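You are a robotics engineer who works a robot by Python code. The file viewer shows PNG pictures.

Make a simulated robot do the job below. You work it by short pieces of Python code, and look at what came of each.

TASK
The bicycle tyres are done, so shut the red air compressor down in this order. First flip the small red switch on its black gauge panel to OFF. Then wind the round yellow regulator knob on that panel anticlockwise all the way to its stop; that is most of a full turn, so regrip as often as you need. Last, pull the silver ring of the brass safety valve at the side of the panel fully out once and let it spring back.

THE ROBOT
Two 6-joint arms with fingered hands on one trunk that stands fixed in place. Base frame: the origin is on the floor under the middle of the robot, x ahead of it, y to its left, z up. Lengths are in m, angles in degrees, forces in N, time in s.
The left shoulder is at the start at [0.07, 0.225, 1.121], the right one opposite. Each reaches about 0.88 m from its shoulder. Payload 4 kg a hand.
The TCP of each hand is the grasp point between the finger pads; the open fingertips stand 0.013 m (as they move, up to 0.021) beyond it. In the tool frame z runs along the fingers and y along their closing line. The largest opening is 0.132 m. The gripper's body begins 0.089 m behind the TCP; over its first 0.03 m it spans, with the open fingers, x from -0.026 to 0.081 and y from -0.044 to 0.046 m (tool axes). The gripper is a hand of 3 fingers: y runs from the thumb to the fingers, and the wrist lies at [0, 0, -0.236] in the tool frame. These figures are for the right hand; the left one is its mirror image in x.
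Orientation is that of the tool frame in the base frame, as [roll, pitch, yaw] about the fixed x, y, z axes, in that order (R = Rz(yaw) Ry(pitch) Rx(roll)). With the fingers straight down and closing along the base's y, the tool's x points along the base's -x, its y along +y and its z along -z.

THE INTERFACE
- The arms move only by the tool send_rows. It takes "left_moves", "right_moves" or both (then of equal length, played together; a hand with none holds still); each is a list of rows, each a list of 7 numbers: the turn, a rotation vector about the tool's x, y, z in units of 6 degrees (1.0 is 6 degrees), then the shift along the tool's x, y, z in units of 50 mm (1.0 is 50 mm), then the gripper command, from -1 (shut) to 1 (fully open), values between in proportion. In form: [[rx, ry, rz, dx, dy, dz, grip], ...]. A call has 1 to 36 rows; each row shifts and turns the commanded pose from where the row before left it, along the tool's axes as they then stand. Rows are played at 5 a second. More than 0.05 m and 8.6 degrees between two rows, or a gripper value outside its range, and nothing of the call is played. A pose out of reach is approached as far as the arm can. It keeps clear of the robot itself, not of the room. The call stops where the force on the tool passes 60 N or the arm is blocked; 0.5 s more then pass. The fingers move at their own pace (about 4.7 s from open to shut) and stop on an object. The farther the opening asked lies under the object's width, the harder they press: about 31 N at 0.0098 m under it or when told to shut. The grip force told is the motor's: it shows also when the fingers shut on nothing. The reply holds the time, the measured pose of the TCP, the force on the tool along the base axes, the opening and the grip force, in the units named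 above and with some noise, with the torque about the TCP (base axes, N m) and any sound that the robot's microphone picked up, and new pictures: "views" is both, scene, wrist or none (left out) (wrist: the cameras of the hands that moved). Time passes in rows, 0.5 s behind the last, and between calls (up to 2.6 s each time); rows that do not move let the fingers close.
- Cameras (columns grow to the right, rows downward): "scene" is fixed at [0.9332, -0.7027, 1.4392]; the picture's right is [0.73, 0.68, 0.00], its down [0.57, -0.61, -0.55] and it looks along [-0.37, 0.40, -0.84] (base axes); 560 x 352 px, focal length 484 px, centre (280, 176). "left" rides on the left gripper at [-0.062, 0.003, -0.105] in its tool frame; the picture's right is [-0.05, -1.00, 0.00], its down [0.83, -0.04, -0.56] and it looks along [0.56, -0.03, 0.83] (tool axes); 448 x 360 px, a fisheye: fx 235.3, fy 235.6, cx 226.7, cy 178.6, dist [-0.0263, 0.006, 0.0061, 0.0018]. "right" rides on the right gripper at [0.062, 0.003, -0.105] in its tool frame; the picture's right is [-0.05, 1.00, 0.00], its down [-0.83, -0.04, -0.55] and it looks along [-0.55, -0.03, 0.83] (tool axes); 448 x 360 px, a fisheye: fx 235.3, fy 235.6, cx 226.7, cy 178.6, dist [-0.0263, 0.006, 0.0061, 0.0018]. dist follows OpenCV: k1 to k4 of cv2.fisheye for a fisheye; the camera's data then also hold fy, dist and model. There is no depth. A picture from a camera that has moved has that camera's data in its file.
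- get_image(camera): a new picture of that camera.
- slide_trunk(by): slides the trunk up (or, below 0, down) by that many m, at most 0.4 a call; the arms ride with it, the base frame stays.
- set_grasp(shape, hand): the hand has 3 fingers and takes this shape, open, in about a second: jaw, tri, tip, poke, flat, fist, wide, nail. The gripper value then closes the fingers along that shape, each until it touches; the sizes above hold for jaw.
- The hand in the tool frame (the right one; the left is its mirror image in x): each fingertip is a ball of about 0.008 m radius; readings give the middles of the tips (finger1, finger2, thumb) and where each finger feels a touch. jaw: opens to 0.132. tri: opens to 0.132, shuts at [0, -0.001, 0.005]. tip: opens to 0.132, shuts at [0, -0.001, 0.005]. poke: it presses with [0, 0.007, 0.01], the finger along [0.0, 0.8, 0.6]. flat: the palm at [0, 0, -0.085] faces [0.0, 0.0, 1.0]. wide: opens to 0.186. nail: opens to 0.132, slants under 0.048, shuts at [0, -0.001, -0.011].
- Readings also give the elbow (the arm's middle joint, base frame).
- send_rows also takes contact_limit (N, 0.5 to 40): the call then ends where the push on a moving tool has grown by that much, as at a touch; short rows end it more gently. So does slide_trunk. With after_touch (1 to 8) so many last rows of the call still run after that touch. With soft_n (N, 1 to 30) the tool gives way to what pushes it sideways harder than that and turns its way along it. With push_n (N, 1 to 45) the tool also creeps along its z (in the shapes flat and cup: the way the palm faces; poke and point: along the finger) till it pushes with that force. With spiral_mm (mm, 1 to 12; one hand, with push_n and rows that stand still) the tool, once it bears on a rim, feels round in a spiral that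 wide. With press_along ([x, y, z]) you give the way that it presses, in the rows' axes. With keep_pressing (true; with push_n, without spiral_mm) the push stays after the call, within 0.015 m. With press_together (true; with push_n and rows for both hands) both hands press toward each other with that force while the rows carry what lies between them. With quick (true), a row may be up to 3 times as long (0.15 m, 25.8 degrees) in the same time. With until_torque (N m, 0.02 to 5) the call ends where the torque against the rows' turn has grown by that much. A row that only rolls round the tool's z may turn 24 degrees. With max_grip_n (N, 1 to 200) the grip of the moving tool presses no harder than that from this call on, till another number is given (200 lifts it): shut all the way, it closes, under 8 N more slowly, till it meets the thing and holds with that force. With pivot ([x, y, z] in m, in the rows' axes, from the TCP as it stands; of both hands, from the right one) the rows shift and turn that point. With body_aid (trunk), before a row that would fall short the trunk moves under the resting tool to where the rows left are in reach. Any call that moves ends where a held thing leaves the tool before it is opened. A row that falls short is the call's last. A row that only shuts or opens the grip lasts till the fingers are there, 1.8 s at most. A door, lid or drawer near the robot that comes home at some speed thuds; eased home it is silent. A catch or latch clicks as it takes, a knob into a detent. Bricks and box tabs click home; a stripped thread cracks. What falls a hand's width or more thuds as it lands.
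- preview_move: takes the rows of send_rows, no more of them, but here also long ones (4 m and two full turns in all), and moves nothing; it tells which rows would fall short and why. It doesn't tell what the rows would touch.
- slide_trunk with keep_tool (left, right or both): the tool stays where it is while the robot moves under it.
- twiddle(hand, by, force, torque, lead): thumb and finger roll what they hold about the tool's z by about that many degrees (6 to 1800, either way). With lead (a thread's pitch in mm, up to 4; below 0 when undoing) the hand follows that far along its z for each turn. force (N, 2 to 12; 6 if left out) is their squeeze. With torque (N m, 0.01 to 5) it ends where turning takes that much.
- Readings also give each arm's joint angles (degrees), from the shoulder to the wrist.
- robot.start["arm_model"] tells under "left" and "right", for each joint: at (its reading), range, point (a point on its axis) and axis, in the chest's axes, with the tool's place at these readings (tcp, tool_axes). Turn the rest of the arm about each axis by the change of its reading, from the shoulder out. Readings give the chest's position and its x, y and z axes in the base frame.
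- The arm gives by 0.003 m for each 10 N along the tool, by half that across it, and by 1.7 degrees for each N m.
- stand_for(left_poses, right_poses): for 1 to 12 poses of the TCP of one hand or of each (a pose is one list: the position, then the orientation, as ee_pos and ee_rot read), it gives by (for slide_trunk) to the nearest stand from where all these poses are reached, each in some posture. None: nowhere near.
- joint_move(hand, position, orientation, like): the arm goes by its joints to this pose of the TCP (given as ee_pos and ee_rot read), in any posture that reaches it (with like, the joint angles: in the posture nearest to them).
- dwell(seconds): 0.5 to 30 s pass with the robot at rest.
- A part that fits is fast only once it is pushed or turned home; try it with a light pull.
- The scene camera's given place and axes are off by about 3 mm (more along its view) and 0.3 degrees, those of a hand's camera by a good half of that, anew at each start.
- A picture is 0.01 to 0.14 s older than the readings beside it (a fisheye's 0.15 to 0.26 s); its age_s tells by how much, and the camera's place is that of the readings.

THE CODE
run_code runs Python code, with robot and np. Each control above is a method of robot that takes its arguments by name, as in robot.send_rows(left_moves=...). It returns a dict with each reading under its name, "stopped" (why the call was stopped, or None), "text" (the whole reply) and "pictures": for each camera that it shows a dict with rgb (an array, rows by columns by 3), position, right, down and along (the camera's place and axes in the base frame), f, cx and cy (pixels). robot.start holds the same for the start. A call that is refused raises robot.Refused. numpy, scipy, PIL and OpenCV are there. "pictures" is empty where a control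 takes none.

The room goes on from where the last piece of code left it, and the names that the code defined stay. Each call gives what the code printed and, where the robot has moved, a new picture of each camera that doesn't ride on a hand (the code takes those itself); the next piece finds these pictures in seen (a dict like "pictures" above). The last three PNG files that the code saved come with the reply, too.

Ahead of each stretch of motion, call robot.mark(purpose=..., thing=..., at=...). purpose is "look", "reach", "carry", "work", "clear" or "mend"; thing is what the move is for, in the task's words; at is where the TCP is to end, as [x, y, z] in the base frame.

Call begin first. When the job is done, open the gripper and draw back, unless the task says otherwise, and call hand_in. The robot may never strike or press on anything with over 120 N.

Request:
begin()

```text
The code runs in /workdir/runs/start0.
time_s: 0.0
left_ee_pos: [0.632, -0.0019, 0.6832]
left_ee_rot: [179.6, 0.5, -179.5]
left_wrist_force: [-0.6, 0.5, -0.5]
left_moment: [-0.01, 0.02, -0.02]
left_grip_width: 0.1318
left_grasp_force: 0.2
left_shape: jaw
left_fingertips: [[-0.0114, 0.0742, 0.005], [0.0116, 0.0748, 0.005], [0.0, -0.0752, 0.0041]]
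left_joint angles: [93.3, -23.3, 0.0, 42.0, 0.4, -49.7, 113.6]
left_elbow: [0.3672, 0.0964, 1.1086]
right_ee_pos: [0.2898, -0.3896, 0.6496]
right_ee_rot: [-179.9, 0.1, 179.9]
right_wrist_force: [0.3, 0.6, -0.3]
right_moment: [0.0, -0.03, 0.04]
right_grip_width: 0.1318
right_grasp_force: 0.0
right_shape: jaw
right_fingertips: [[0.012, 0.0733, 0.0051], [-0.0123, 0.0738, 0.0051], [0.0002, -0.0753, 0.0042]]
right_joint angles: [130.1, 87.4, 0.0, 125.3, 55.8, 49.5, 139.7]
right_elbow: [0.1015, -0.545, 1.1088]
trunk travel left (down, up): [-0.654, 0.186]
chest position: [0.0206, -0.0004, 1.1211]
chest axes: [[0.9998, 0.0001, -0.0191], [-0.0001, 1.0, 0.0], [0.0191, 0.0, 0.9998]]
at 0 s; pictures: scene
```

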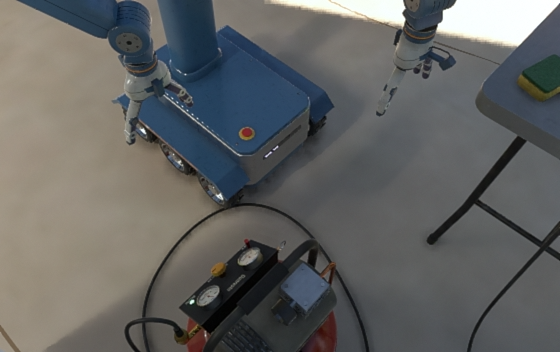

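```python
from PIL import Image
import cv2
print(robot.start.keys())
print(robot.start['arm_model'])
P={}
for c in ['scene','left','right']:
    r=robot.get_image(camera=c)
    p=r['pictures'][c]; P[c]=p
    print(c,{k:v for k,v in p.items() if k!='rgb'})
Image.fromarray(P['scene']['rgb'][190:352,140:380]).resize((1440,972),Image.BICUBIC).save('s.png')
Image.fromarray(P['left']['rgb']).resize((896,720),Image.BICUBIC).save('l.png')
Image.fromarray(P['right']['rgb']).resize((896,720),Image.BICUBIC).save('r.png')
```

```text
dict_keys(['stopped', 'text', 'time_s', 'left_ee_pos', 'left_ee_rot', 'left_wrist_force', 'left_moment', 'left_grip_width', 'left_grasp_force', 'left_shape', 'left_fingertips', 'left_joint angles', 'left_elbow', 'right_ee_pos', 'right_ee_rot', 'right_wrist_force', 'right_moment', 'right_grip_width', 'right_grasp_force', 'right_shape', 'right_fingertips', 'right_joint angles', 'right_elbow', 'trunk travel left (down, up)', 'chest position', 'chest axes', 'pictures', 'arm_model'])
{'left': {'at': [93.28, -23.26, 0.0, 42.03, 0.4, -49.73, 113.59], 'range': [[-66.0, 170.0], [-23.0, 147.0], [0.0, 0.0], [2.0, 144.0], [-164.0, 164.0], [-115.0, 115.0], [-172.0, 172.0]], 'point': [[0.0486, 0.1551, 0.0014], [0.0486, 0.2251, 0.0014], [0.1372, 0.1868, 0.0081], [0.3464, 0.0977, -0.0059], [0.4374, 0.0599, -0.0448], [0.5953, -0.0034, -0.1777], [0.5978, -0.003, -0.2326]], 'axis': [[0.0, -1.0, 0.0], [-0.0763, 0.0, 0.9971], [0.0, 0.0, 0.0], [0.3937, 0.9187, 0.0301], [-0.7316, 0.2934, 0.6154], [-0.3898, -0.9206, -0.0246], [-0.0461, -0.0072, 0.9989]], 'slides': [False, False, False, False, False, False, False], 'tcp': [0.6062, -0.0017, -0.4138], 'tool_axes': [[-0.9989, -0.0104, -0.0461], [-0.0107, 0.9999, 0.0067], [0.0461, 0.0072, -0.9989]]}, 'right': {'at': [130.14, 87.44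, 0.0, 125.29, 55.75, 49.47, 139.69], 'range': [[-66.0, 170.0], [-23.0, 147.0], [0.0, 0.0], [2.0, 144.0], [-164.0, 164.0], [-115.0, 115.0], [-172.0, 172.0]], 'point': [[0.0486, -0.1549, 0.0014], [0.0486, -0.2249, 0.0014], [0.0518, -0.3216, 0.0042], [0.0792, -0.5472, -0.0117], [0.1441, -0.513, -0.0881], [0.2561, -0.3885, -0.2243], [0.2583, -0.3886, -0.2792]], 'axis': [[0.0, -1.0, 0.0], [0.6591, 0.0, -0.752], [0.0, 0.0, 0.0], [0.7513, 0.0447, 0.6585], [0.5186, 0.5771, -0.6309], [-0.7602, 0.6489, -0.0314], [0.0396, -0.0019, -0.9992]], 'slides': [False, False, False, False, False, False, False], 'tcp': [0.2654, -0.3889, -0.4604], 'tool_axes': [[-0.9992, 0.0027, -0.0396], [0.0027, 1.0, -0.0018], [0.0396, -0.0019, -0.9992]]}}
scene {'position': array([ 0.9332, -0.7027,  1.4392]), 'right': array([0.7319, 0.6814, 0.    ]), 'down': array([ 0.5695, -0.6117, -0.5491]), 'along': array([-0.3742,  0.4019, -0.8358]), 'f': 483.6, 'cx': 280.0, 'cy': 176.0, 'age_s': 0.056}
left {'position': array([0.6956, 0.003 , 0.7865]), 'right': array([ 0.0622, -0.998 , -0.0074]), 'down': array([-0.8345, -0.056 ,  0.5482]), 'along': array([-0.5476, -0.0279, -0.8363]), 'f': 235.3, 'cx': 226.7, 'cy': 178.6, 'fy': 235.6, 'dist': array([-0.0263,  0.006 ,  0.0061,  0.0018]), 'model': 'fisheye', 'age_s': 0.237}
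right {'position': array([ 0.2294, -0.3845,  0.7549]), 'right': array([ 5.280e-02,  9.986e-01, -9.000e-04]), 'down': array([ 0.8292, -0.0434,  0.5573]), 'along': array([ 0.5565, -0.0301, -0.8304]), 'f': 235.3, 'cx': 226.7, 'cy': 178.6, 'fy': 235.6, 'dist': array([-0.0263,  0.006 ,  0.0061,  0.0018]), 'model': 'fisheye', 'age_s': 0.179}
at 0 s; pictures: s.png, l.png, r.png
```

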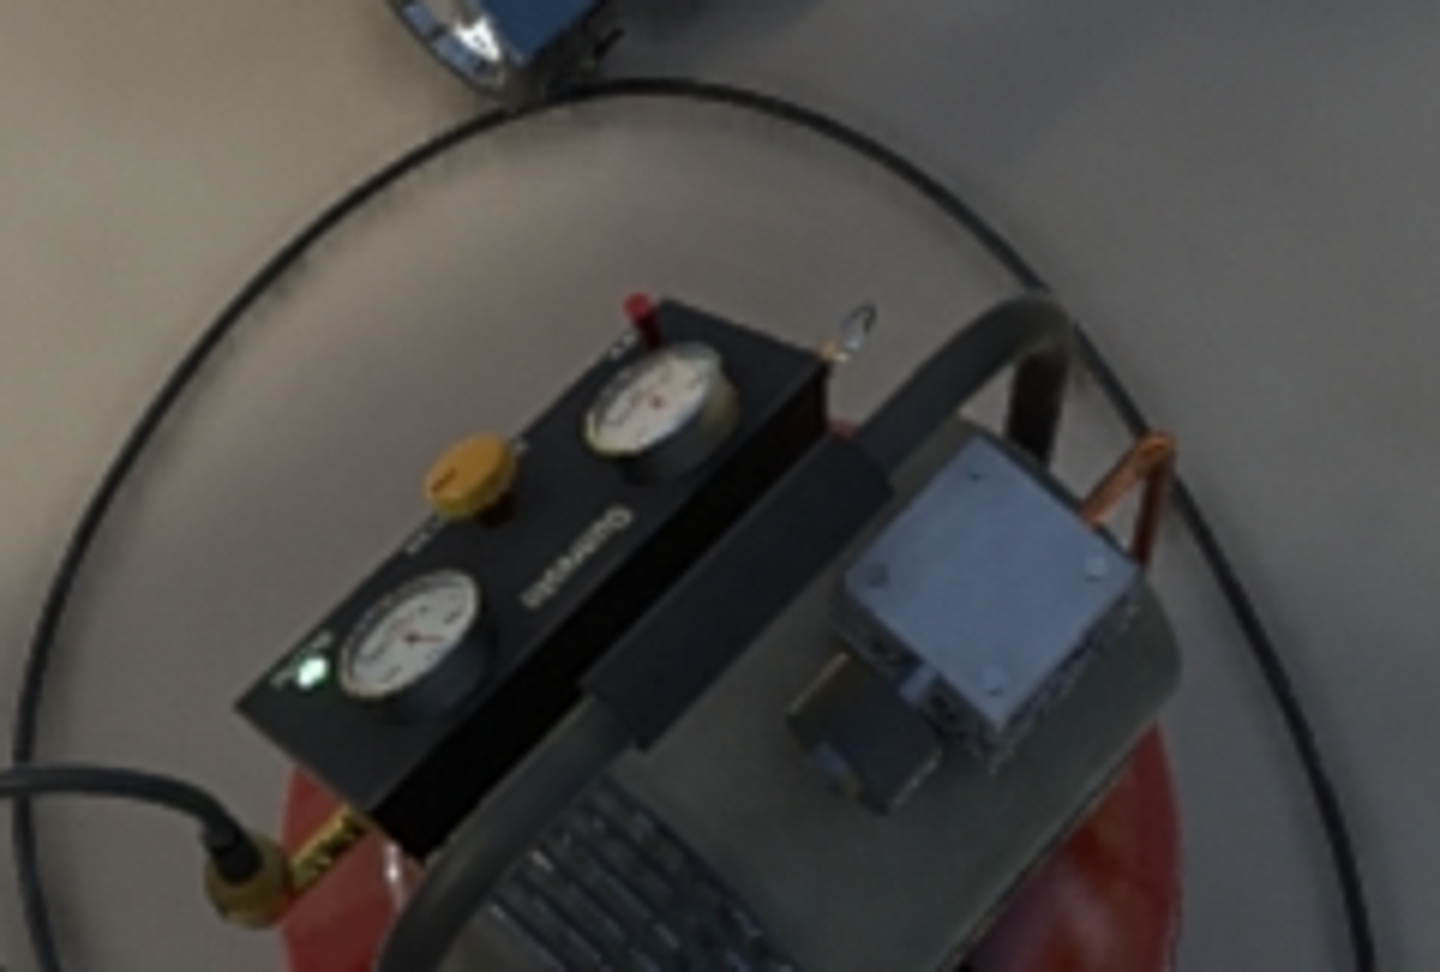

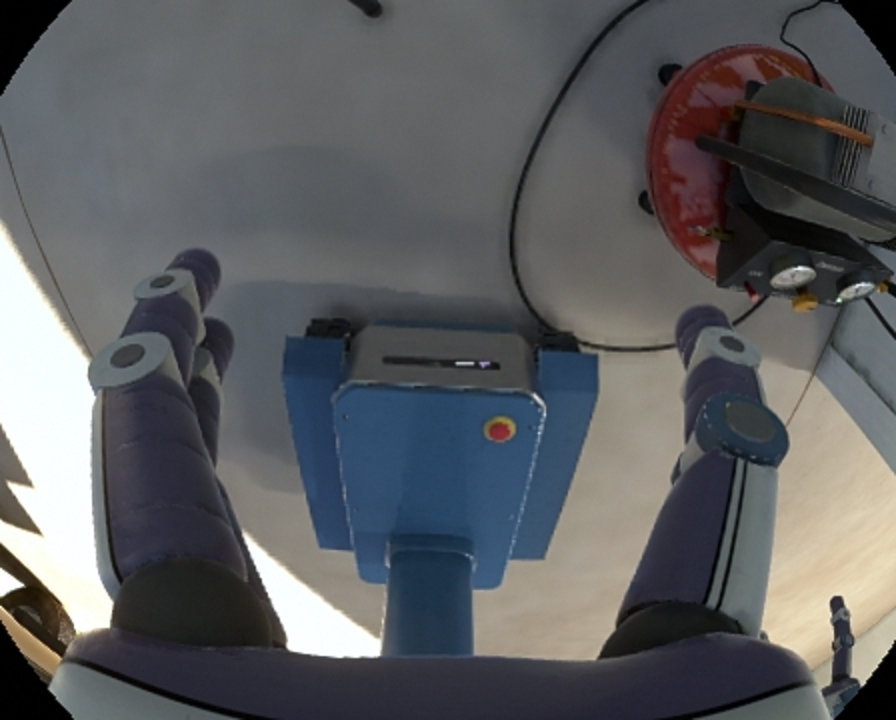

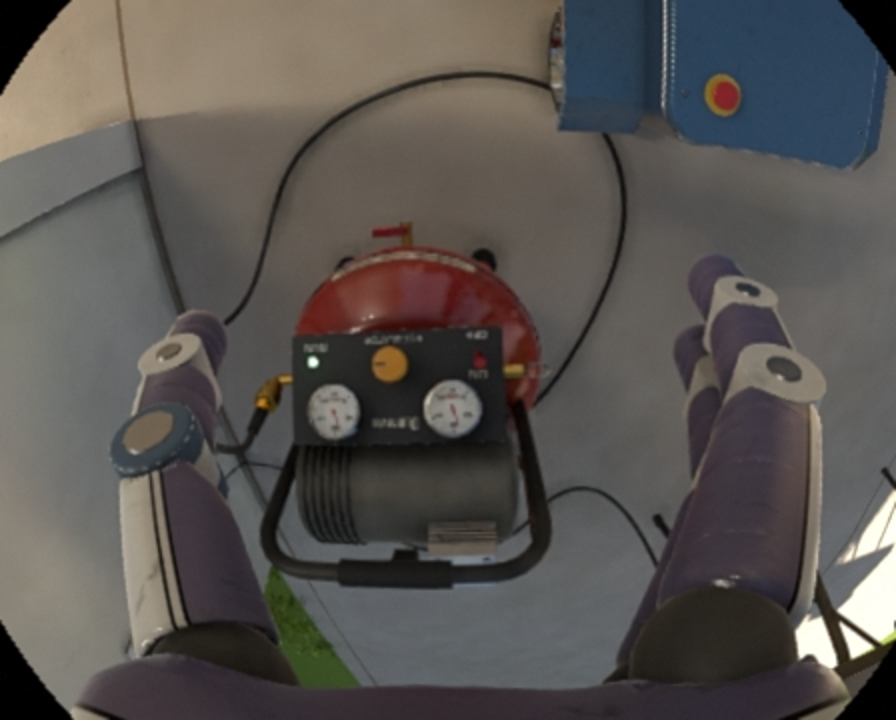

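```python
def avg(c,n=8):
    ims=[]
    for i in range(n):
        p=robot.get_image(camera=c)['pictures'][c]; ims.append(p['rgb'].astype(float))
    q=dict(p); q['rgb']=np.clip(np.mean(ims,0),0,255).astype(np.uint8); return q
from PIL import ImageDraw
def crop(p,box,s,name,pts=None,gamma=0.75,grid=10):
    x0,y0,x1,y1=box
    a=(255*(p['rgb'][y0:y1,x0:x1]/255.)**gamma).astype(np.uint8)
    im=Image.fromarray(a).resize(((x1-x0)*s,(y1-y0)*s),Image.BICUBIC)
    d=ImageDraw.Draw(im)
    for x in range((x0//grid+1)*grid,x1,grid):
        X=(x-x0+.5)*s; d.line([X,0,X,8],fill='yellow'); d.text((X+2,8),str(x),fill='yellow')
    for y in range((y0//grid+1)*grid,y1,grid):
        Y=(y-y0+.5)*s; d.line([0,Y,8,Y],fill='yellow'); d.text((10,Y-5),str(y),fill='yellow')
    if pts is not None:
        for u,v in pts:
            X=(u-x0+.5)*s;Y=(v-y0+.5)*s; d.ellipse([X-2,Y-2,X+2,Y+2],fill='cyan')
    im.save(name)
for c in P: P[c]=avg(c)
crop(P['scene'],(170,225,310,335),9,'s.png')
crop(P['left'],(330,90,448,170),10,'l.png')
crop(P['right'],(135,150,285,235),9,'r.png')
```

```text
at 0 s; pictures: s.png, l.png, r.png
```

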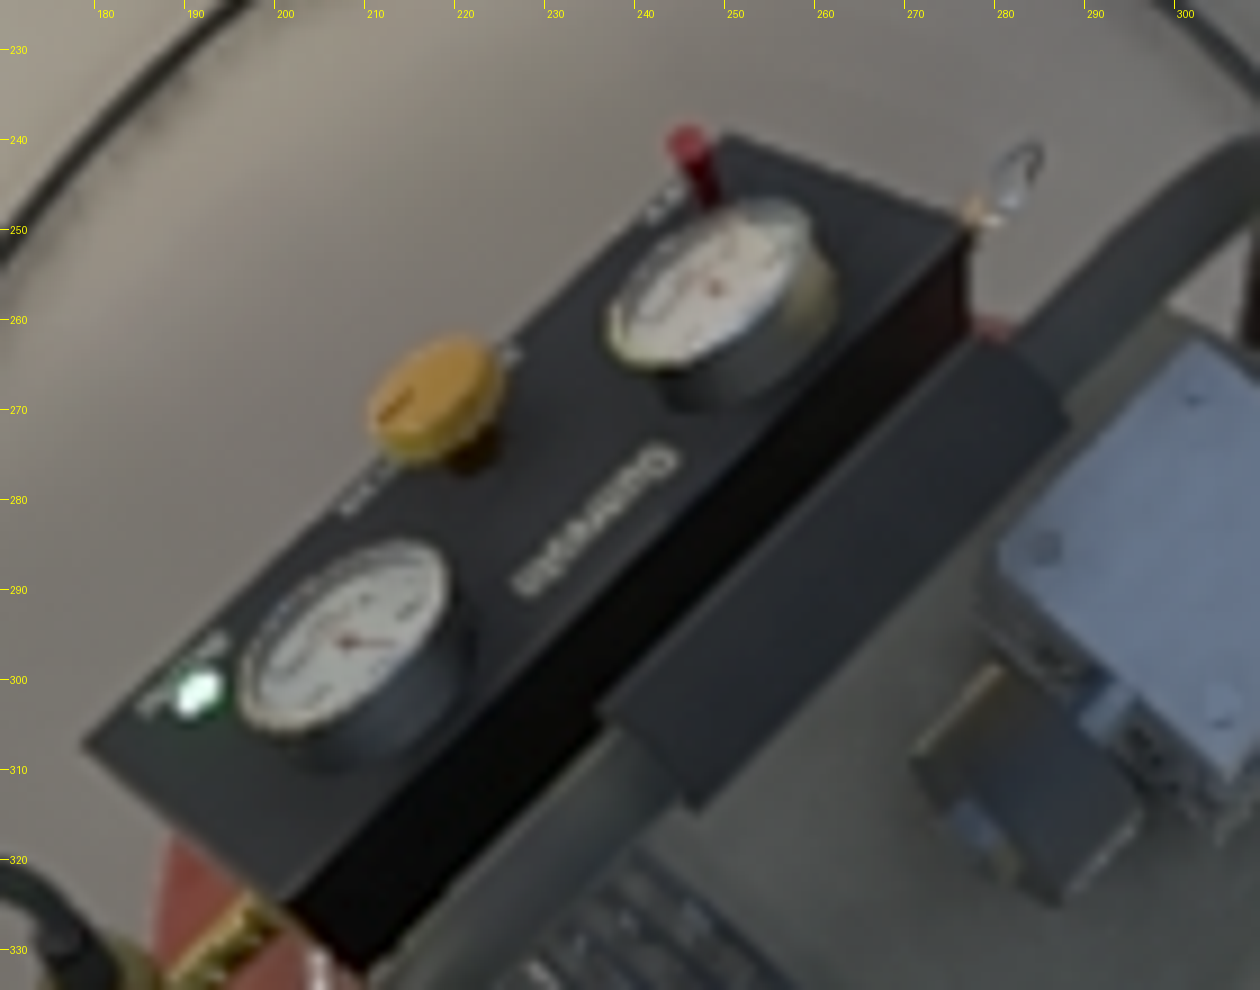

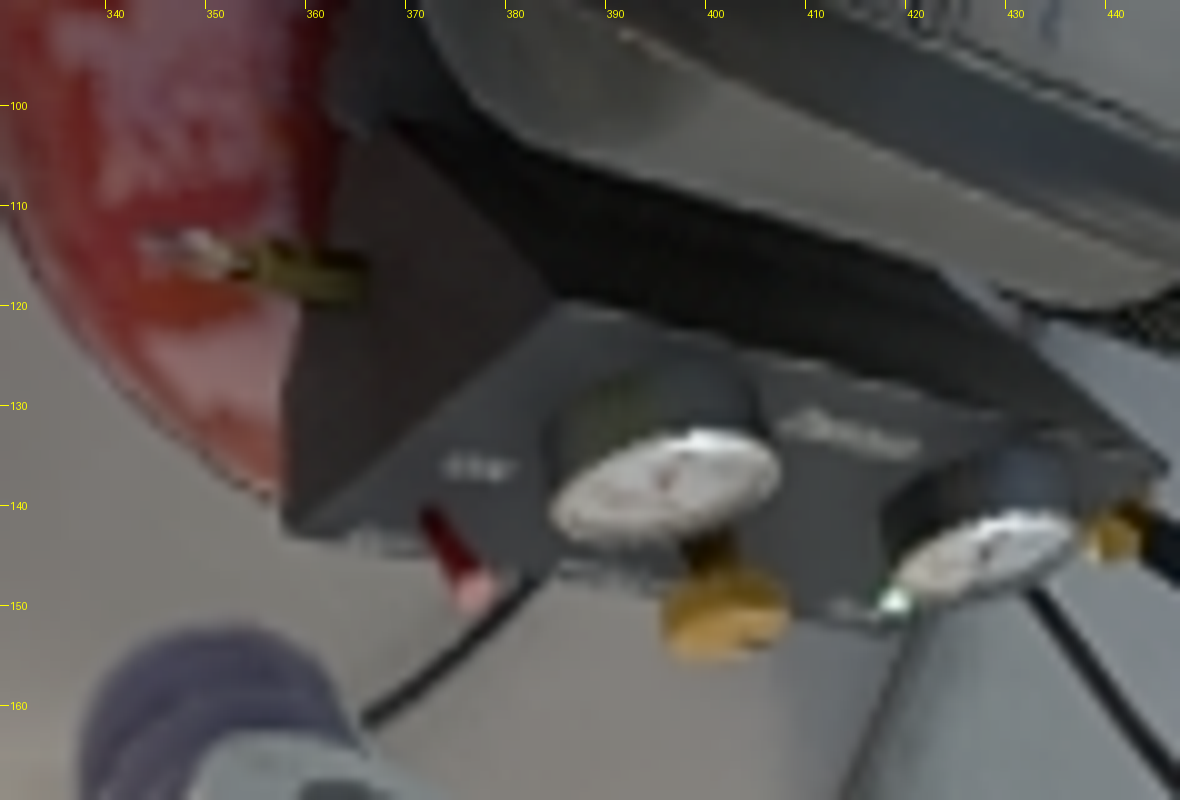

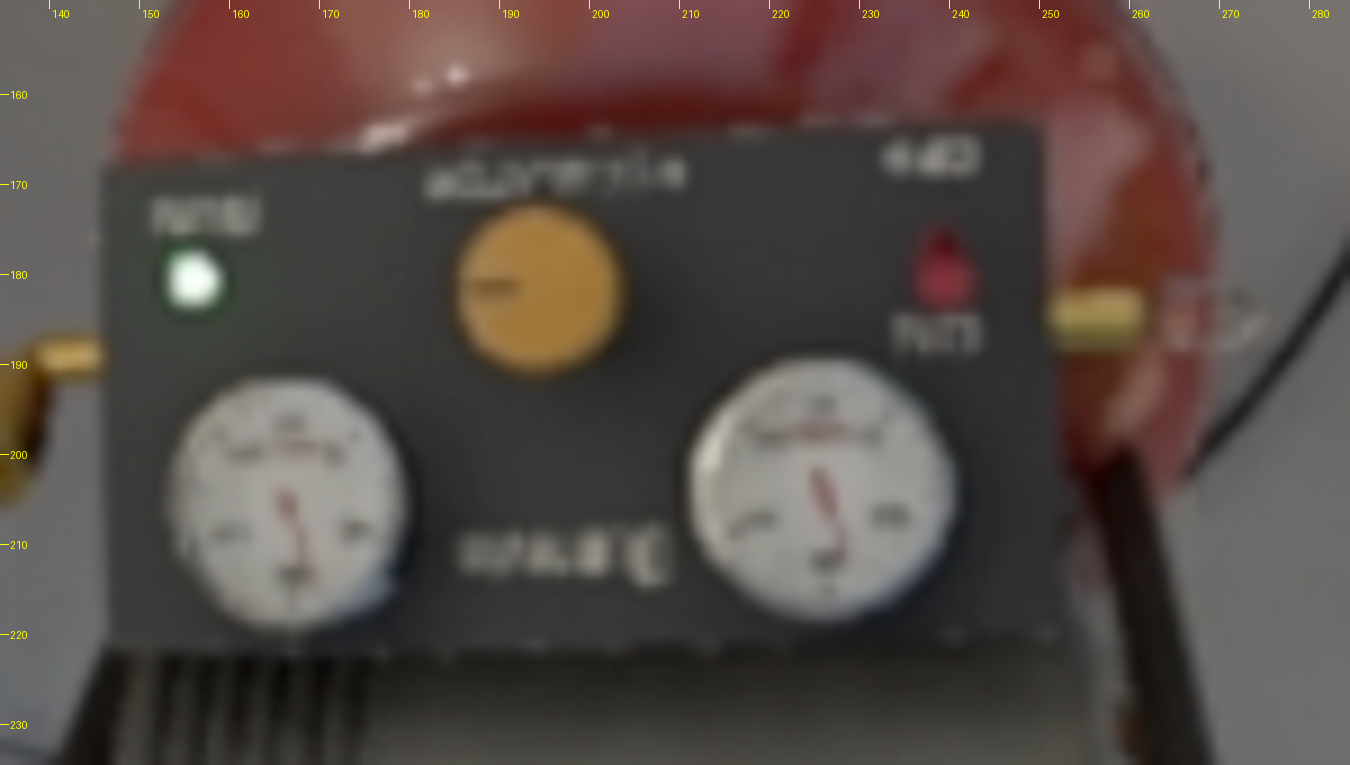

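```python
from scipy.spatial.transform import Rotation as Rot
np.set_printoptions(precision=4,suppress=True)
def ray(p,u,v):
    fy=p.get('fy',p['f'])
    x=(u-p['cx'])/p['f']; y=(v-p['cy'])/fy
    if p.get('model')=='fisheye':
        td=np.hypot(x,y); k=p['dist']; t=td
        for i in range(20):
            t=td/(1+k[0]*t**2+k[1]*t**4+k[2]*t**6+k[3]*t**8)
        d=np.array([np.sin(t)*x/td,np.sin(t)*y/td,np.cos(t)])
    else: d=np.array([x,y,1.])
    d=d[0]*p['right']+d[1]*p['down']+d[2]*p['along']
    return np.array(p['position']),d/np.linalg.norm(d)
def proj(p,X):
    d=np.array(X)-p['position']; x,y,z=d@p['right'],d@p['down'],d@p['along']
    fy=p.get('fy',p['f'])
    if p.get('model')=='fisheye':
        r=np.hypot(x,y); t=np.arctan2(r,z);k=p['dist']
        td=t*(1+k[0]*t**2+k[1]*t**4+k[2]*t**6+k[3]*t**8)
        return np.array([p['cx']+p['f']*td*x/r,p['cy']+fy*td*y/r])
    return np.array([p['cx']+p['f']*x/z,p['cy']+fy*y/z])
def tri(obs):
    A=np.zeros((3,3));b=np.zeros(3);rs=[ray(p,*uv) for p,uv in obs]
    for o,d in rs:
        M=np.eye(3)-np.outer(d,d);A+=M;b+=M@o
    X=np.linalg.solve(A,b)
    return X,[round(1000*np.linalg.norm(np.cross(X-o,d)),1) for o,d in rs]
S=lambda X,Y:(P['scene'],(170+X/9-.5,225+Y/9-.5))
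L=lambda X,Y:(P['left'],(330+X/10-.5,90+Y/10-.5))
R_=lambda X,Y:(P['right'],(135+X/9-.5,150+Y/9-.5))
F={'sw':[S(687,143),L(475,597),R_(945,282)],
'swbase':[S(710,205),L(430,513),R_(941,245)],
'knob':[S(434,392),L(725,632),R_(539,290)],
'g1':[S(714,288),L(665,480),R_(823,487)],
'g2':[S(348,641),L(988,550),R_(287,502)],
'lamp':[S(198,692),L(895,602),R_(193,279)],
'c_lowL':[S(728,131),L(285,530),R_(1042,122)],
'c_lowR':[S(80,743),R_(102,165)],
'c_upL':[S(972,228),L(558,298),R_(1065,637)],
'c_upR':[S(288,905),L(1170,463),R_(108,650)],
'valve_end':[S(980,212),L(245,265),R_(1143,316)],
'ring':[S(1018,175),L(182,250),R_(1213,315)],
'ringout':[S(1038,146),L(140,243),R_(1265,318)],
'valve_base':[L(362,283),R_(1050,318)]}
X={}
for k,o in F.items():
    X[k],e=tri(o);print(k,X[k],e)
a=(X['c_lowL']-X['c_lowR']+X['c_upL']-X['c_upR'])/2; b=(X['c_upL']-X['c_lowL']+X['c_upR']-X['c_lowR'])/2
print(a,b,np.linalg.norm(a),np.linalg.norm(b)); n=np.cross(b,a);print(n/np.linalg.norm(n))
```

```text
sw [ 0.5123 -0.3728  0.3412] [np.float64(2.2), np.float64(1.6), np.float64(1.2)]
swbase [ 0.5207 -0.373   0.3125] [np.float64(3.2), np.float64(2.4), np.float64(1.4)]
knob [ 0.5126 -0.47    0.3366] [np.float64(1.7), np.float64(1.5), np.float64(1.4)]
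g1 [ 0.5569 -0.4041  0.3615] [np.float64(3.3), np.float64(2.7), np.float64(1.2)]
g2 [ 0.5571 -0.5372  0.3614] [np.float64(3.0), np.float64(2.9), np.float64(1.0)]
lamp [ 0.5205 -0.5657  0.3124] [np.float64(2.4), np.float64(2.7), np.float64(2.1)]
c_lowL [ 0.5001 -0.3459  0.289 ] [np.float64(4.0), np.float64(3.1), np.float64(1.5)]
c_lowR [ 0.4982 -0.594   0.2921] [np.float64(0.5), np.float64(0.5)]
c_upL [ 0.5982 -0.346   0.372 ] [np.float64(3.9), np.float64(3.2), np.float64(3.1)]
c_upR [ 0.5981 -0.5938  0.3714] [np.float64(2.1), np.float64(2.7), np.float64(2.1)]
valve_end [ 0.5677 -0.3149  0.2828] [np.float64(2.2), np.float64(2.0), np.float64(1.6)]
ring [ 0.5681 -0.2966  0.282 ] [np.float64(2.9), np.float64(2.3), np.float64(1.2)]
ringout [ 0.5676 -0.2841  0.2836] [np.float64(5.0), np.float64(3.2), np.float64(2.7)]
valve_base [ 0.5694 -0.3451  0.2847] [np.float64(3.9), np.float64(3.9)]
[ 0.001   0.248  -0.0012] [0.099  0.     0.0812] 0.24797572196688275 0.12800187323518175
[-0.6341  0.0065  0.7732]
at 0 s; pictures: none, as the robot has not moved
```

```python
print('handle base',tri([(P['right'],(258.5,200)),(P['left'],(350,71))]))
print('grip L',tri([(P['right'],(226,287)),(P['scene'],(283.5,267))]))
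print('grip R',tri([(P['right'],(170,286)),(P['scene'],(241,309))]))
print('bend',tri([(P['right'],(270,268)),(P['scene'],(314,246))]))
AM=robot.start['arm_model']
CH=np.array(robot.start['chest axes']).T
CP=np.array(robot.start['chest position'])
def fk(h,q,dz=0,pts=False):
    m=AM[h]; R=np.eye(3); t=np.zeros(3); out=[]
    for i in range(7):
        ax=np.array(m['axis'][i]); pt=np.array(m['point'][i])
        out.append(CP+[0,0,dz]+CH@(R@pt+t))
        if np.linalg.norm(ax)<.5: continue
        Ri=Rot.from_rotvec(ax/np.linalg.norm(ax)*np.radians(q[i]-m['at'][i])).as_matrix()
        t=t+R@(pt-Ri@pt); R=R@Ri
    p=CP+[0,0,dz]+CH@(R@np.array(m['tcp'])+t); Rt=CH@R@np.array(m['tool_axes']).T
    return (p,Rt,out) if pts else (p,Rt)
for h in ['left','right']: print(fk(h,robot.start[h+'_joint angles']))
from scipy.optimize import least_squares
def ik(h,p,R,q0,dz=0,free7=False):
    m=AM[h]; idx=[0,1,3,4,5,6]
    lo=np.array([m['range'][i][0] for i in idx]);hi=np.array([m['range'][i][1] for i in idx])
    if free7: lo[-1]=-720;hi[-1]=720
    def full(x):
        q=np.zeros(7);q[idx]=x;return q
    def f(x):
        pp,RR=fk(h,full(x),dz); return np.r_[(pp-p)*10,Rot.from_matrix(RR@R.T).as_rotvec()]
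    s=least_squares(f,np.clip(np.array(q0)[idx],lo+.01,hi-.01),bounds=(lo,hi))
    return full(s.x),np.linalg.norm(s.fun)
def frame(z,y):
    z=np.array(z,float);z/=np.linalg.norm(z);y=np.array(y,float);y-=z*(y@z);y/=np.linalg.norm(y);return np.c_[np.cross(y,z),y,z]
t=np.radians(40); N=np.array([-np.sin(t),0,np.cos(t)]);U=np.array([np.cos(t),0,np.sin(t)]);Y=np.array([0,1.,0])
Rp=frame(-N,Y)
for dz in [0,-.1,-.15,-.2,-.25,-.3,-.35,-.4]:
    for k in ['sw','knob']:
        q,e=ik('right',X[k],Rp,robot.start['right_joint angles'],dz,True);print(dz,k,q.round(0),round(e,3))
```

```text
handle base (array([ 0.6737, -0.3136,  0.2137]), [np.float64(0.1), np.float64(0.1)])
grip L (array([ 0.6722, -0.4106,  0.5023]), [np.float64(1.0), np.float64(1.0)])
grip R (array([ 0.671 , -0.532 ,  0.5025]), [np.float64(1.1), np.float64(1.1)])
bend (array([ 0.675 , -0.3127,  0.456 ]), [np.float64(1.8), np.float64(1.8)])
(array([ 0.6191, -0.0025,  0.6961]), array([[-0.9995, -0.0101,  0.0283],
       [-0.01  ,  0.9999,  0.0068],
       [-0.0283,  0.0065, -0.9995]]))
(array([ 0.2767, -0.3893,  0.6557]), array([[-0.9998,  0.0027,  0.019 ],
       [ 0.0027,  1.    , -0.0022],
       [-0.019 , -0.0021, -0.9998]]))
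0 sw [170. 147.   0.  64.  82.  37.  38.] 1.738
0 knob [170. 147.   0.  59.  79.  26.  38.] 1.568
-0.1 sw [170. 147.   0.  71.  77.  36.  45.] 0.993
-0.1 knob [170. 147.   0.  65.  73.  23.  46.] 0.8
-0.15 sw [170. 147.   0.  75.  72.  36.  52.] 0.657
-0.15 knob [170. 147.   0.  69.  64.  22.  55.] 0.453
-0.2 sw [170. 147.   0.  82.  61.  37.  64.] 0.369
-0.2 knob [170. 147.   0.  76.  45.  23.  75.] 0.176
-0.25 sw [169. 147.   0.  93.  43.  41.  84.] 0.161
-0.25 knob [170. 141.   0.  84.  44.  34.  83.] 0.037
-0.3 sw [168. 147.   0. 103.  27.  50.  99.] 0.016
-0.3 knob [100.  46.   0.  92. -43.  32. 267.] 0.0
-0.35 sw [111.  39.   0. 111. -19.  38. 248.] 0.0
-0.35 knob [113.  55.   0. 100. -36.  24. 250.] 0.0
-0.4 sw [123.  47.   0. 118. -10.  33. 231.] 0.0
-0.4 knob [130.  69.   0. 106.  -1.  16. 202.] 0.0
at 0 s; pictures: none, as the robot has not moved
```

```python
rng=np.random.default_rng(0)
def allik(h,p,R,dz,n=25):
    m=AM[h];out=[]
    for i in range(n):
        q0=[rng.uniform(*r) for r in m['range']]
        q,e=ik(h,p,R,q0,dz,True)
        q[6]=(q[6]+180)%360-180
        if e<1e-3 and not any(np.abs(q-o).max()<2 for o in out): out.append(q)
    return [o.round(0) for o in out]
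def pose(p,R): return list(map(float,p))+list(map(float,Rot.from_matrix(R).as_euler('xyz',degrees=True)))
for dz in [-.3,-.35,-.4]:
    for k,off in [('sw',.1),('sw',0),('knob',.05),('knob',-.005)]:
        print(dz,k,off,allik('right',X[k]+N*off,Rp,dz,12))
    for a in [30,45,60]:
        z=[0,-np.cos(np.radians(a)),-np.sin(np.radians(a))]
        print(dz,'ring L',a,allik('left',X['ring'],frame(z,[1,0,0]),dz,12))
        print(dz,'ring R',a,allik('right',X['ring'],frame(z,[1,0,0]),dz,12))
print(robot.stand_for(right_poses=[pose(X['sw'],Rp),pose(X['knob'],Rp)])['text'])
```

```text
-0.3 sw 0.1 [array([ 121.,   62.,    0.,  125.,  -12.,   39., -142.]), array([ 150.,  118.,    0.,  125., -156.,  -47.,  -46.]), array([150., 118.,   0., 125.,  24.,  47., 134.])]
-0.3 sw 0 [array([ 100.,   32.,    0.,  104.,  -23.,   42., -101.]), array([100.,  32.,   0., 104., 157., -42.,  79.])]
-0.3 knob 0.05 [array([ 113.,   61.,    0.,  103.,  -36.,   26., -117.]), array([113.,  61.,   0., 103., 144., -26.,  63.])]
-0.3 knob -0.005 [array([ 98.,  45.,   0.,  91., 136., -32.,  89.]), array([ 98.,  45.,   0.,  91., -44.,  32., -91.])]
-0.3 ring L 30 []
-0.3 ring R 30 []
-0.3 ring L 45 []
-0.3 ring R 45 [array([  70.,   -9.,    0.,   34.,  123.,   62., -131.]), array([ 70.,  -9.,   0.,  34., -57., -62.,  48.])]
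-0.3 ring L 60 []
-0.3 ring R 60 [array([ 82.,  -5.,   0.,  51., -47., -44.,  44.]), array([  82.,   -5.,    0.,   52.,  133.,   44., -136.])]
-0.35 sw 0.1 []
-0.35 sw 0 [array([ 111.,   39.,    0.,  111.,  -19.,   38., -112.]), array([111.,  39.,   0., 111., 161., -38.,  68.]), array([ 168.,  141.,    0.,  111., -152.,  -56.,  -74.])]
-0.35 knob 0.05 []
-0.35 knob -0.005 [array([ 112.,   54.,    0.,   99.,  -38.,   25., -107.]), array([112.,  54.,   0.,  99., 142., -25.,  73.]), array([166., 126.,   0.,  99.,  45.,  42., 101.])]
-0.35 ring L 30 []
-0.35 ring R 30 [array([  67.,  -12.,    0.,   28.,  115.,   78., -129.]), array([ 67., -12.,   0.,  27., -65., -78.,  51.])]
-0.35 ring L 45 []
-0.35 ring R 45 [array([  83.,  -10.,    0.,   52.,  123.,   58., -127.]), array([ 83., -10.,   0.,  52., -57., -58.,  53.])]
-0.35 ring L 60 []
-0.35 ring R 60 [array([  92.,   -5.,    0.,   63.,  133.,   42., -135.]), array([ 92.,  -5.,   0.,  63., -47., -42.,  45.])]
-0.4 sw 0.1 []
-0.4 sw 0 [array([ 123.,   47.,    0.,  118.,  -10.,   33., -129.])]
-0.4 knob 0.05 []
-0.4 knob -0.005 [array([ 127.,   66.,    0.,  105.,   -8.,   17., -148.])]
-0.4 ring L 30 []
-0.4 ring R 30 [array([ 82., -14.,   0.,  49., -63., -74.,  56.]), array([  82.,  -14.,    0.,   49.,  117.,   74., -124.])]
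-0.4 ring L 45 []
-0.4 ring R 45 [array([  93.,  -11.,    0.,   63.,  125.,   57., -126.]), array([ 93., -11.,   0.,  63., -55., -57.,  54.])]
-0.4 ring L 60 []
-0.4 ring R 60 [array([101.,  -6.,   0.,  72., -46., -42.,  44.]), array([ 101.,   -6.,    0.,   72.,  134.,   42., -136.])]
by: -0.3
at 0 s; pictures: scene
```

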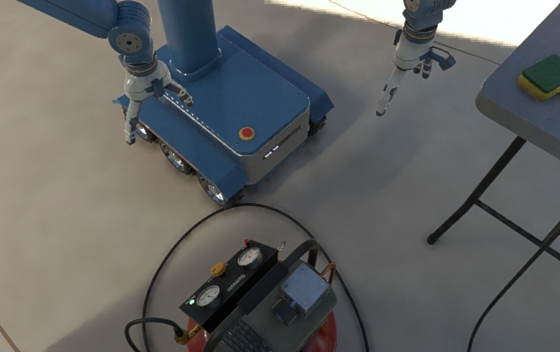

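```python
print('estop',tri([(P['scene'],(247,133)),(P['left'],(249.5,215)),(P['right'],(362,47.5))]))
Rs=frame(-N,-U)
print(Rs)
for dz in [-.22,-.26,-.3]:
    for k,off in [('sw',.1),('sw',0),('knob',.04),('knob',-.005)]:
        print(dz,k,off,allik('right',X[k]+N*off-(U*.02 if k=='sw' else 0),Rs,dz,12))
    for a in [60,75,90]:
        z=[0,-np.cos(np.radians(a)),-np.sin(np.radians(a))]
        print(dz,'ring R',a,allik('right',X['ring'],frame(z,[1,0,0]),dz,12))
```

```text
estop (array([ 0.2262, -0.0896,  0.2654]), [np.float64(2.2), np.float64(2.7), np.float64(3.4)])
[[ 0.     -0.766   0.6428]
 [-1.     -0.     -0.    ]
 [ 0.     -0.6428 -0.766 ]]
-0.22 sw 0.1 [array([ 96.,  40.,   0., 112., -27.,  53., 163.]), array([ 96.,  40.,   0., 112., 153., -53., -17.])]
-0.22 sw 0 [array([  81.,   24.,    0.,   88.,  -25.,   47., -179.]), array([ 81.,  24.,   0.,  88., 155., -47.,   1.])]
-0.22 knob 0.04 [array([ 88.,  42.,   0.,  87., 136., -40.,   3.]), array([  88.,   42.,    0.,   87.,  -44.,   39., -177.])]
-0.22 knob -0.005 [array([ 80.,  34.,   0.,  75., 136., -38.,  14.]), array([  80.,   34.,    0.,   75.,  -44.,   38., -166.])]
-0.22 ring R 60 []
-0.22 ring R 75 [array([  67.,    1.,    0.,   30.,  156.,   39., -162.]), array([ 67.,   1.,   0.,  30., -24., -39.,  18.])]
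-0.22 ring R 90 [array([ 68.,   7.,   0.,  31.,   4., -37., -10.])]
-0.26 sw 0.1 [array([149., 131.,   0., 119.,  21.,  44.,  32.]), array([106.,  49.,   0., 119., -25.,  48., 151.]), array([106.,  49.,   0., 119., 155., -48., -29.]), array([ 149.,  131.,    0.,  119., -159.,  -44., -148.])]
-0.26 sw 0 [array([ 89.,  28.,   0.,  96., 155., -47.,  -4.]), array([ 89.,  28.,   0.,  96., -25.,  46., 176.])]
-0.26 knob 0.04 [array([ 98.,  48.,   0.,  95., -43.,  35., 174.]), array([ 98.,  48.,   0.,  95., 137., -35.,  -6.])]
-0.26 knob -0.005 [array([ 89.,  39.,   0.,  84., 136., -36.,   7.]), array([  89.,   39.,    0.,   84.,  -44.,   36., -173.])]
-0.26 ring R 60 [array([  72.,   -5.,    0.,   37.,  135.,   47., -140.]), array([ 72.,  -5.,   0.,  37., -45., -47.,  40.])]
-0.26 ring R 75 [array([ 78.,   1.,   0.,  47., -27., -34.,  22.]), array([  78.,    1.,    0.,   47.,  153.,   34., -158.])]
-0.26 ring R 90 [array([ 79.,   7.,   0.,  48.,   3., -32.,  -9.])]
-0.3 sw 0.1 [array([ 146.,  117.,    0.,  125., -160.,  -44., -133.]), array([118.,  63.,   0., 125., -16.,  41., 130.]), array([146., 117.,   0., 125.,  20.,  44.,  47.]), array([118.,  63.,   0., 125., 164., -41., -50.])]
-0.3 sw 0 [array([ 97.,  32.,   0., 104., 156., -45., -10.]), array([ 97.,  32.,   0., 104., -24.,  45., 170.])]
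-0.3 knob 0.04 [array([110.,  57.,   0., 101., -39.,  28., 160.]), array([110.,  57.,   0., 101., 141., -28., -20.])]
-0.3 knob -0.005 [array([169., 135.,   0.,  91.,  44.,  40.,   1.]), array([ 98.,  45.,   0.,  91., -44.,  32., 179.]), array([ 98.,  45.,   0.,  91., 136., -32.,  -1.])]
-0.3 ring R 60 [array([  82.,   -5.,    0.,   52.,  133.,   44., -136.]), array([ 82.,  -5.,   0.,  51., -47., -44.,  44.])]
-0.3 ring R 75 [array([  87.,    1.,    0.,   58.,  151.,   32., -156.]), array([ 87.,   1.,   0.,  58., -29., -32.,  24.])]
-0.3 ring R 90 [array([ 88.,   8.,   0.,  58.,   1., -30.,  -8.])]
at 0 s; pictures: none, as the robot has not moved
```

```python
last=robot.start
def cur(r=None):
    r=r or last
    return np.array(r['right_ee_pos']),Rot.from_euler('xyz',r['right_ee_rot'],degrees=True).as_matrix()
def mkrows(poses,grips,start=None):
    p,R=start or cur(); rows=[]
    for (p1,R1),g in zip(poses,grips):
        rows.append(list(map(float,np.r_[np.degrees(Rot.from_matrix(R.T@R1).as_rotvec())/6,R.T@(p1-p)/.05,g])))
        p,R=p1,R1
    return rows
def line(p1,R1,n,start=None,ease=True):
    p0,R0=start or cur(); rv=Rot.from_matrix(R0.T@R1).as_rotvec()
    s=np.arange(1,n+1)/n
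    if ease: s=.5*s+.5*(3*s*s-2*s**3)
    return [(p0+(p1-p0)*a,R0@Rot.from_rotvec(rv*a).as_matrix()) for a in s]
def show(r):
    print('\n'.join(l for l in r['text'].split('\n') if not l.startswith('left_') and not l.startswith('chest axes')))
def send(rows,**k):
    global last
    last=robot.send_rows(right_moves=rows,**k); show(last); return last
Rz=lambda a:Rot.from_euler('z',a,degrees=True).as_matrix()
Rw=Rp@Rz(-115)
thumb=np.array([0,-.039,.008])
p1=X['sw']+U*.02+N*.07-Rw@thumb
print(p1)
robot.mark(purpose='reach',thing='small red switch',at=list(map(float,p1)))
last=robot.slide_trunk(by=-.28); show(last)
rows=mkrows(line(p1,Rw,20),np.linspace(.9,-.1,20))
print(robot.preview_move(right_moves=rows)['text'])
q=last['right_joint angles']
for p,R in line(p1,Rw,20):
    q,e=ik('right',p,R,q,-.28,True);print(q.round(0),round(e,3))
```

```text
[ 0.4505 -0.3893  0.3911]
time_s: 4.0
right_ee_pos: [0.2894, -0.3895, 0.3697]
right_ee_rot: [-179.9, 0.0, 179.9]
right_wrist_force: [0.7, 0.6, -0.2]
right_moment: [-0.01, -0.01, 0.0]
right_grip_width: 0.1318
right_grasp_force: 0.0
right_shape: jaw
right_fingertips: [[0.012, 0.0733, 0.0051], [-0.0123, 0.0738, 0.0051], [0.0002, -0.0753, 0.0042]]
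right_joint angles: [126.9, 79.8, 0.0, 124.8, 56.6, 43.7, 144.9]
right_elbow: [0.1348, -0.5423, 0.8509]
trunk travel left (down, up): [-0.374, 0.466]
chest position: [0.0155, 0.0003, 0.8405]
every row is in reach
right fingertips at the last pose, as now bent (base frame): [[0.406, -0.431, 0.351], [0.398, -0.41, 0.344], [0.503, -0.358, 0.437]]
[119.  64.   0. 123.  55.  33. 155.] 0.0
[119.  61.   0. 123.  51.  32. 157.] 0.0
[118.  59.   0. 123.  47.  32. 159.] 0.0
[117.  56.   0. 124.  42.  33. 161.] 0.0
[116.  53.   0. 124.  37.  34. 162.] 0.0
[115.  51.   0. 125.  32.  35. 163.] 0.0
[114.  49.   0. 125.  27.  37. 162.] 0.0
[113.  47.   0. 125.  22.  39. 161.] 0.0
[112.  46.   0. 125.  18.  41. 159.] 0.0
[112.  46.   0. 125.  13.  42. 156.] 0.0
[111.  45.   0. 125.   9.  44. 153.] 0.0
[110.  46.   0. 124.   5.  45. 149.] 0.0
[110.  46.   0. 123.   0.  46. 145.] 0.0
[109.  47.   0. 122.  -4.  47. 141.] 0.0
[109.  48.   0. 121.  -8.  46. 137.] 0.0
[109.  49.   0. 120. -12.  46. 133.] 0.0
[109.  50.   0. 119. -16.  45. 130.] 0.0
[109.  50.   0. 118. -19.  44. 128.] 0.0
[109.  51.   0. 117. -22.  43. 126.] 0.0
[109.  51.   0. 116. -25.  43. 125.] 0.0
at 4 s; pictures: scene
```

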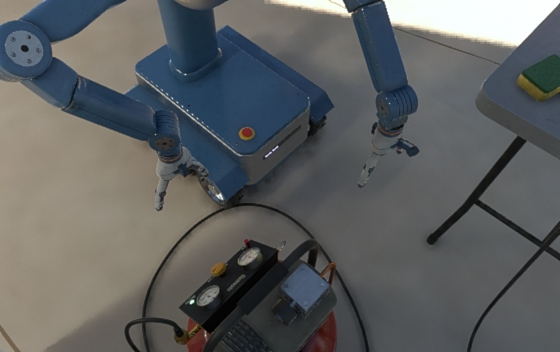

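```python
A0=avg('right',4)
send(rows)
A1=avg('right')
crop(A0,(0,0,448,360),2,'a0.png',grid=50)
crop(A1,(0,0,448,360),3,'a1.png',pts=[proj(A1,x) for x in X.values()],grid=50)
```

```text
time_s: 8.5
right_ee_pos: [0.4502, -0.3889, 0.3945]
right_ee_rot: [-141.9, -15.7, -70.5]
right_wrist_force: [0.9, 0.3, 0.1]
right_moment: [0.01, -0.03, 0.02]
right_grip_width: 0.057
right_grasp_force: 0.1
right_shape: jaw
right_fingertips: [[0.0119, 0.0365, 0.0048], [-0.0118, 0.0371, 0.0055], [-0.0006, -0.0371, 0.0045]]
right_joint angles: [112.0, 58.8, 0.0, 118.9, -26.0, 42.2, 117.8]
right_elbow: [0.2359, -0.5024, 0.8746]
right joints allow a turn about the tool's z of: [50.0, -290.0]
trunk travel left (down, up): [-0.374, 0.466]
chest position: [0.0156, 0.0004, 0.8405]
at 9 s; pictures: scene, a0.png, a1.png
```

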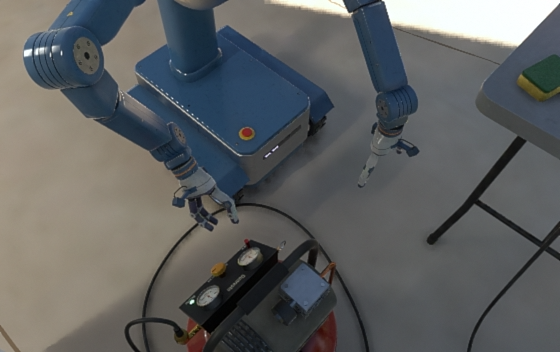

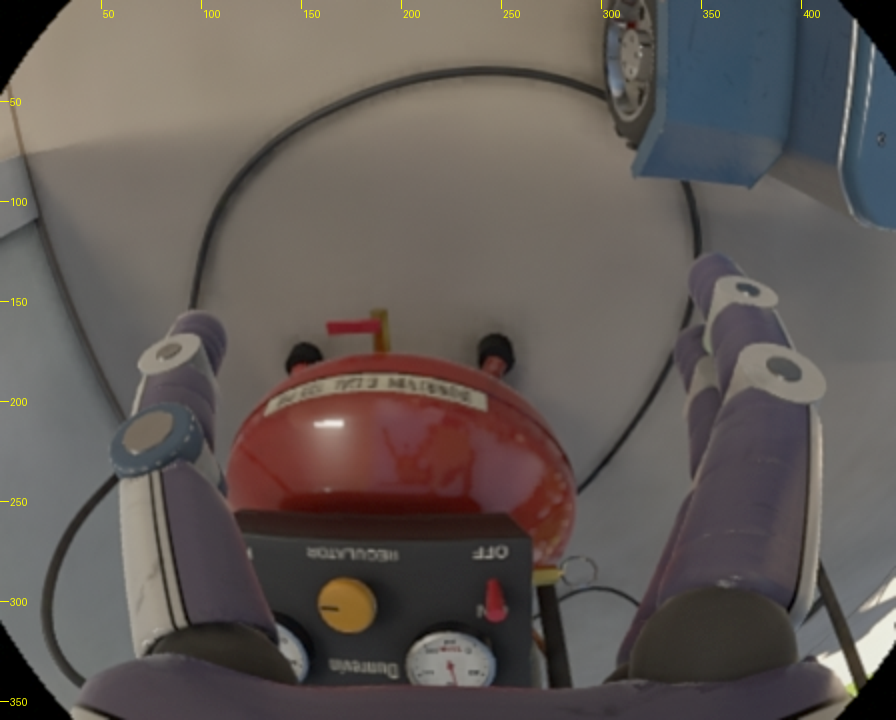

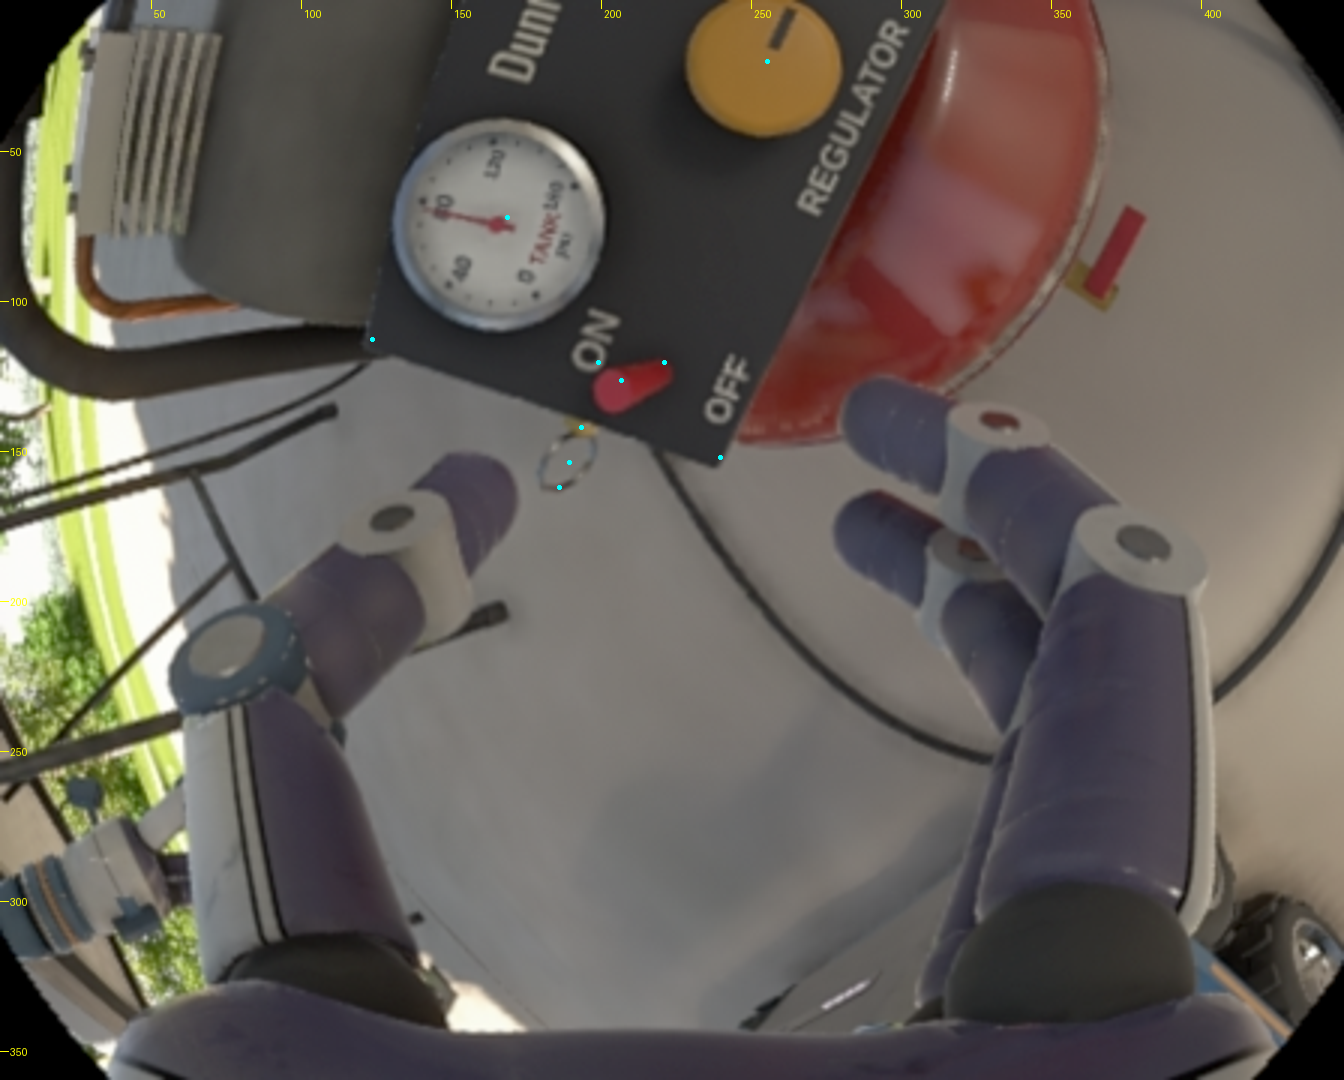

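```python
crop(A0,(145,250,310,345),8,'a0.png')
crop(A1,(120,0,300,175),6,'a1.png')
p,R=cur()
print([proj(A1,p+R@np.array(t))*3+1.5 for t in last['right_fingertips']])
print(pose(p1,Rw))
```

```text
[array([888.455 , 415.4562]), array([879.241 , 527.0282]), array([482.8502, 497.4028])]
[0.4504543080197405, -0.3892775475288658, 0.39112181961777026, -142.74764541941195, -15.76270025699485, -70.34264273644779]
at 9 s; pictures: a0.png, a1.png
```

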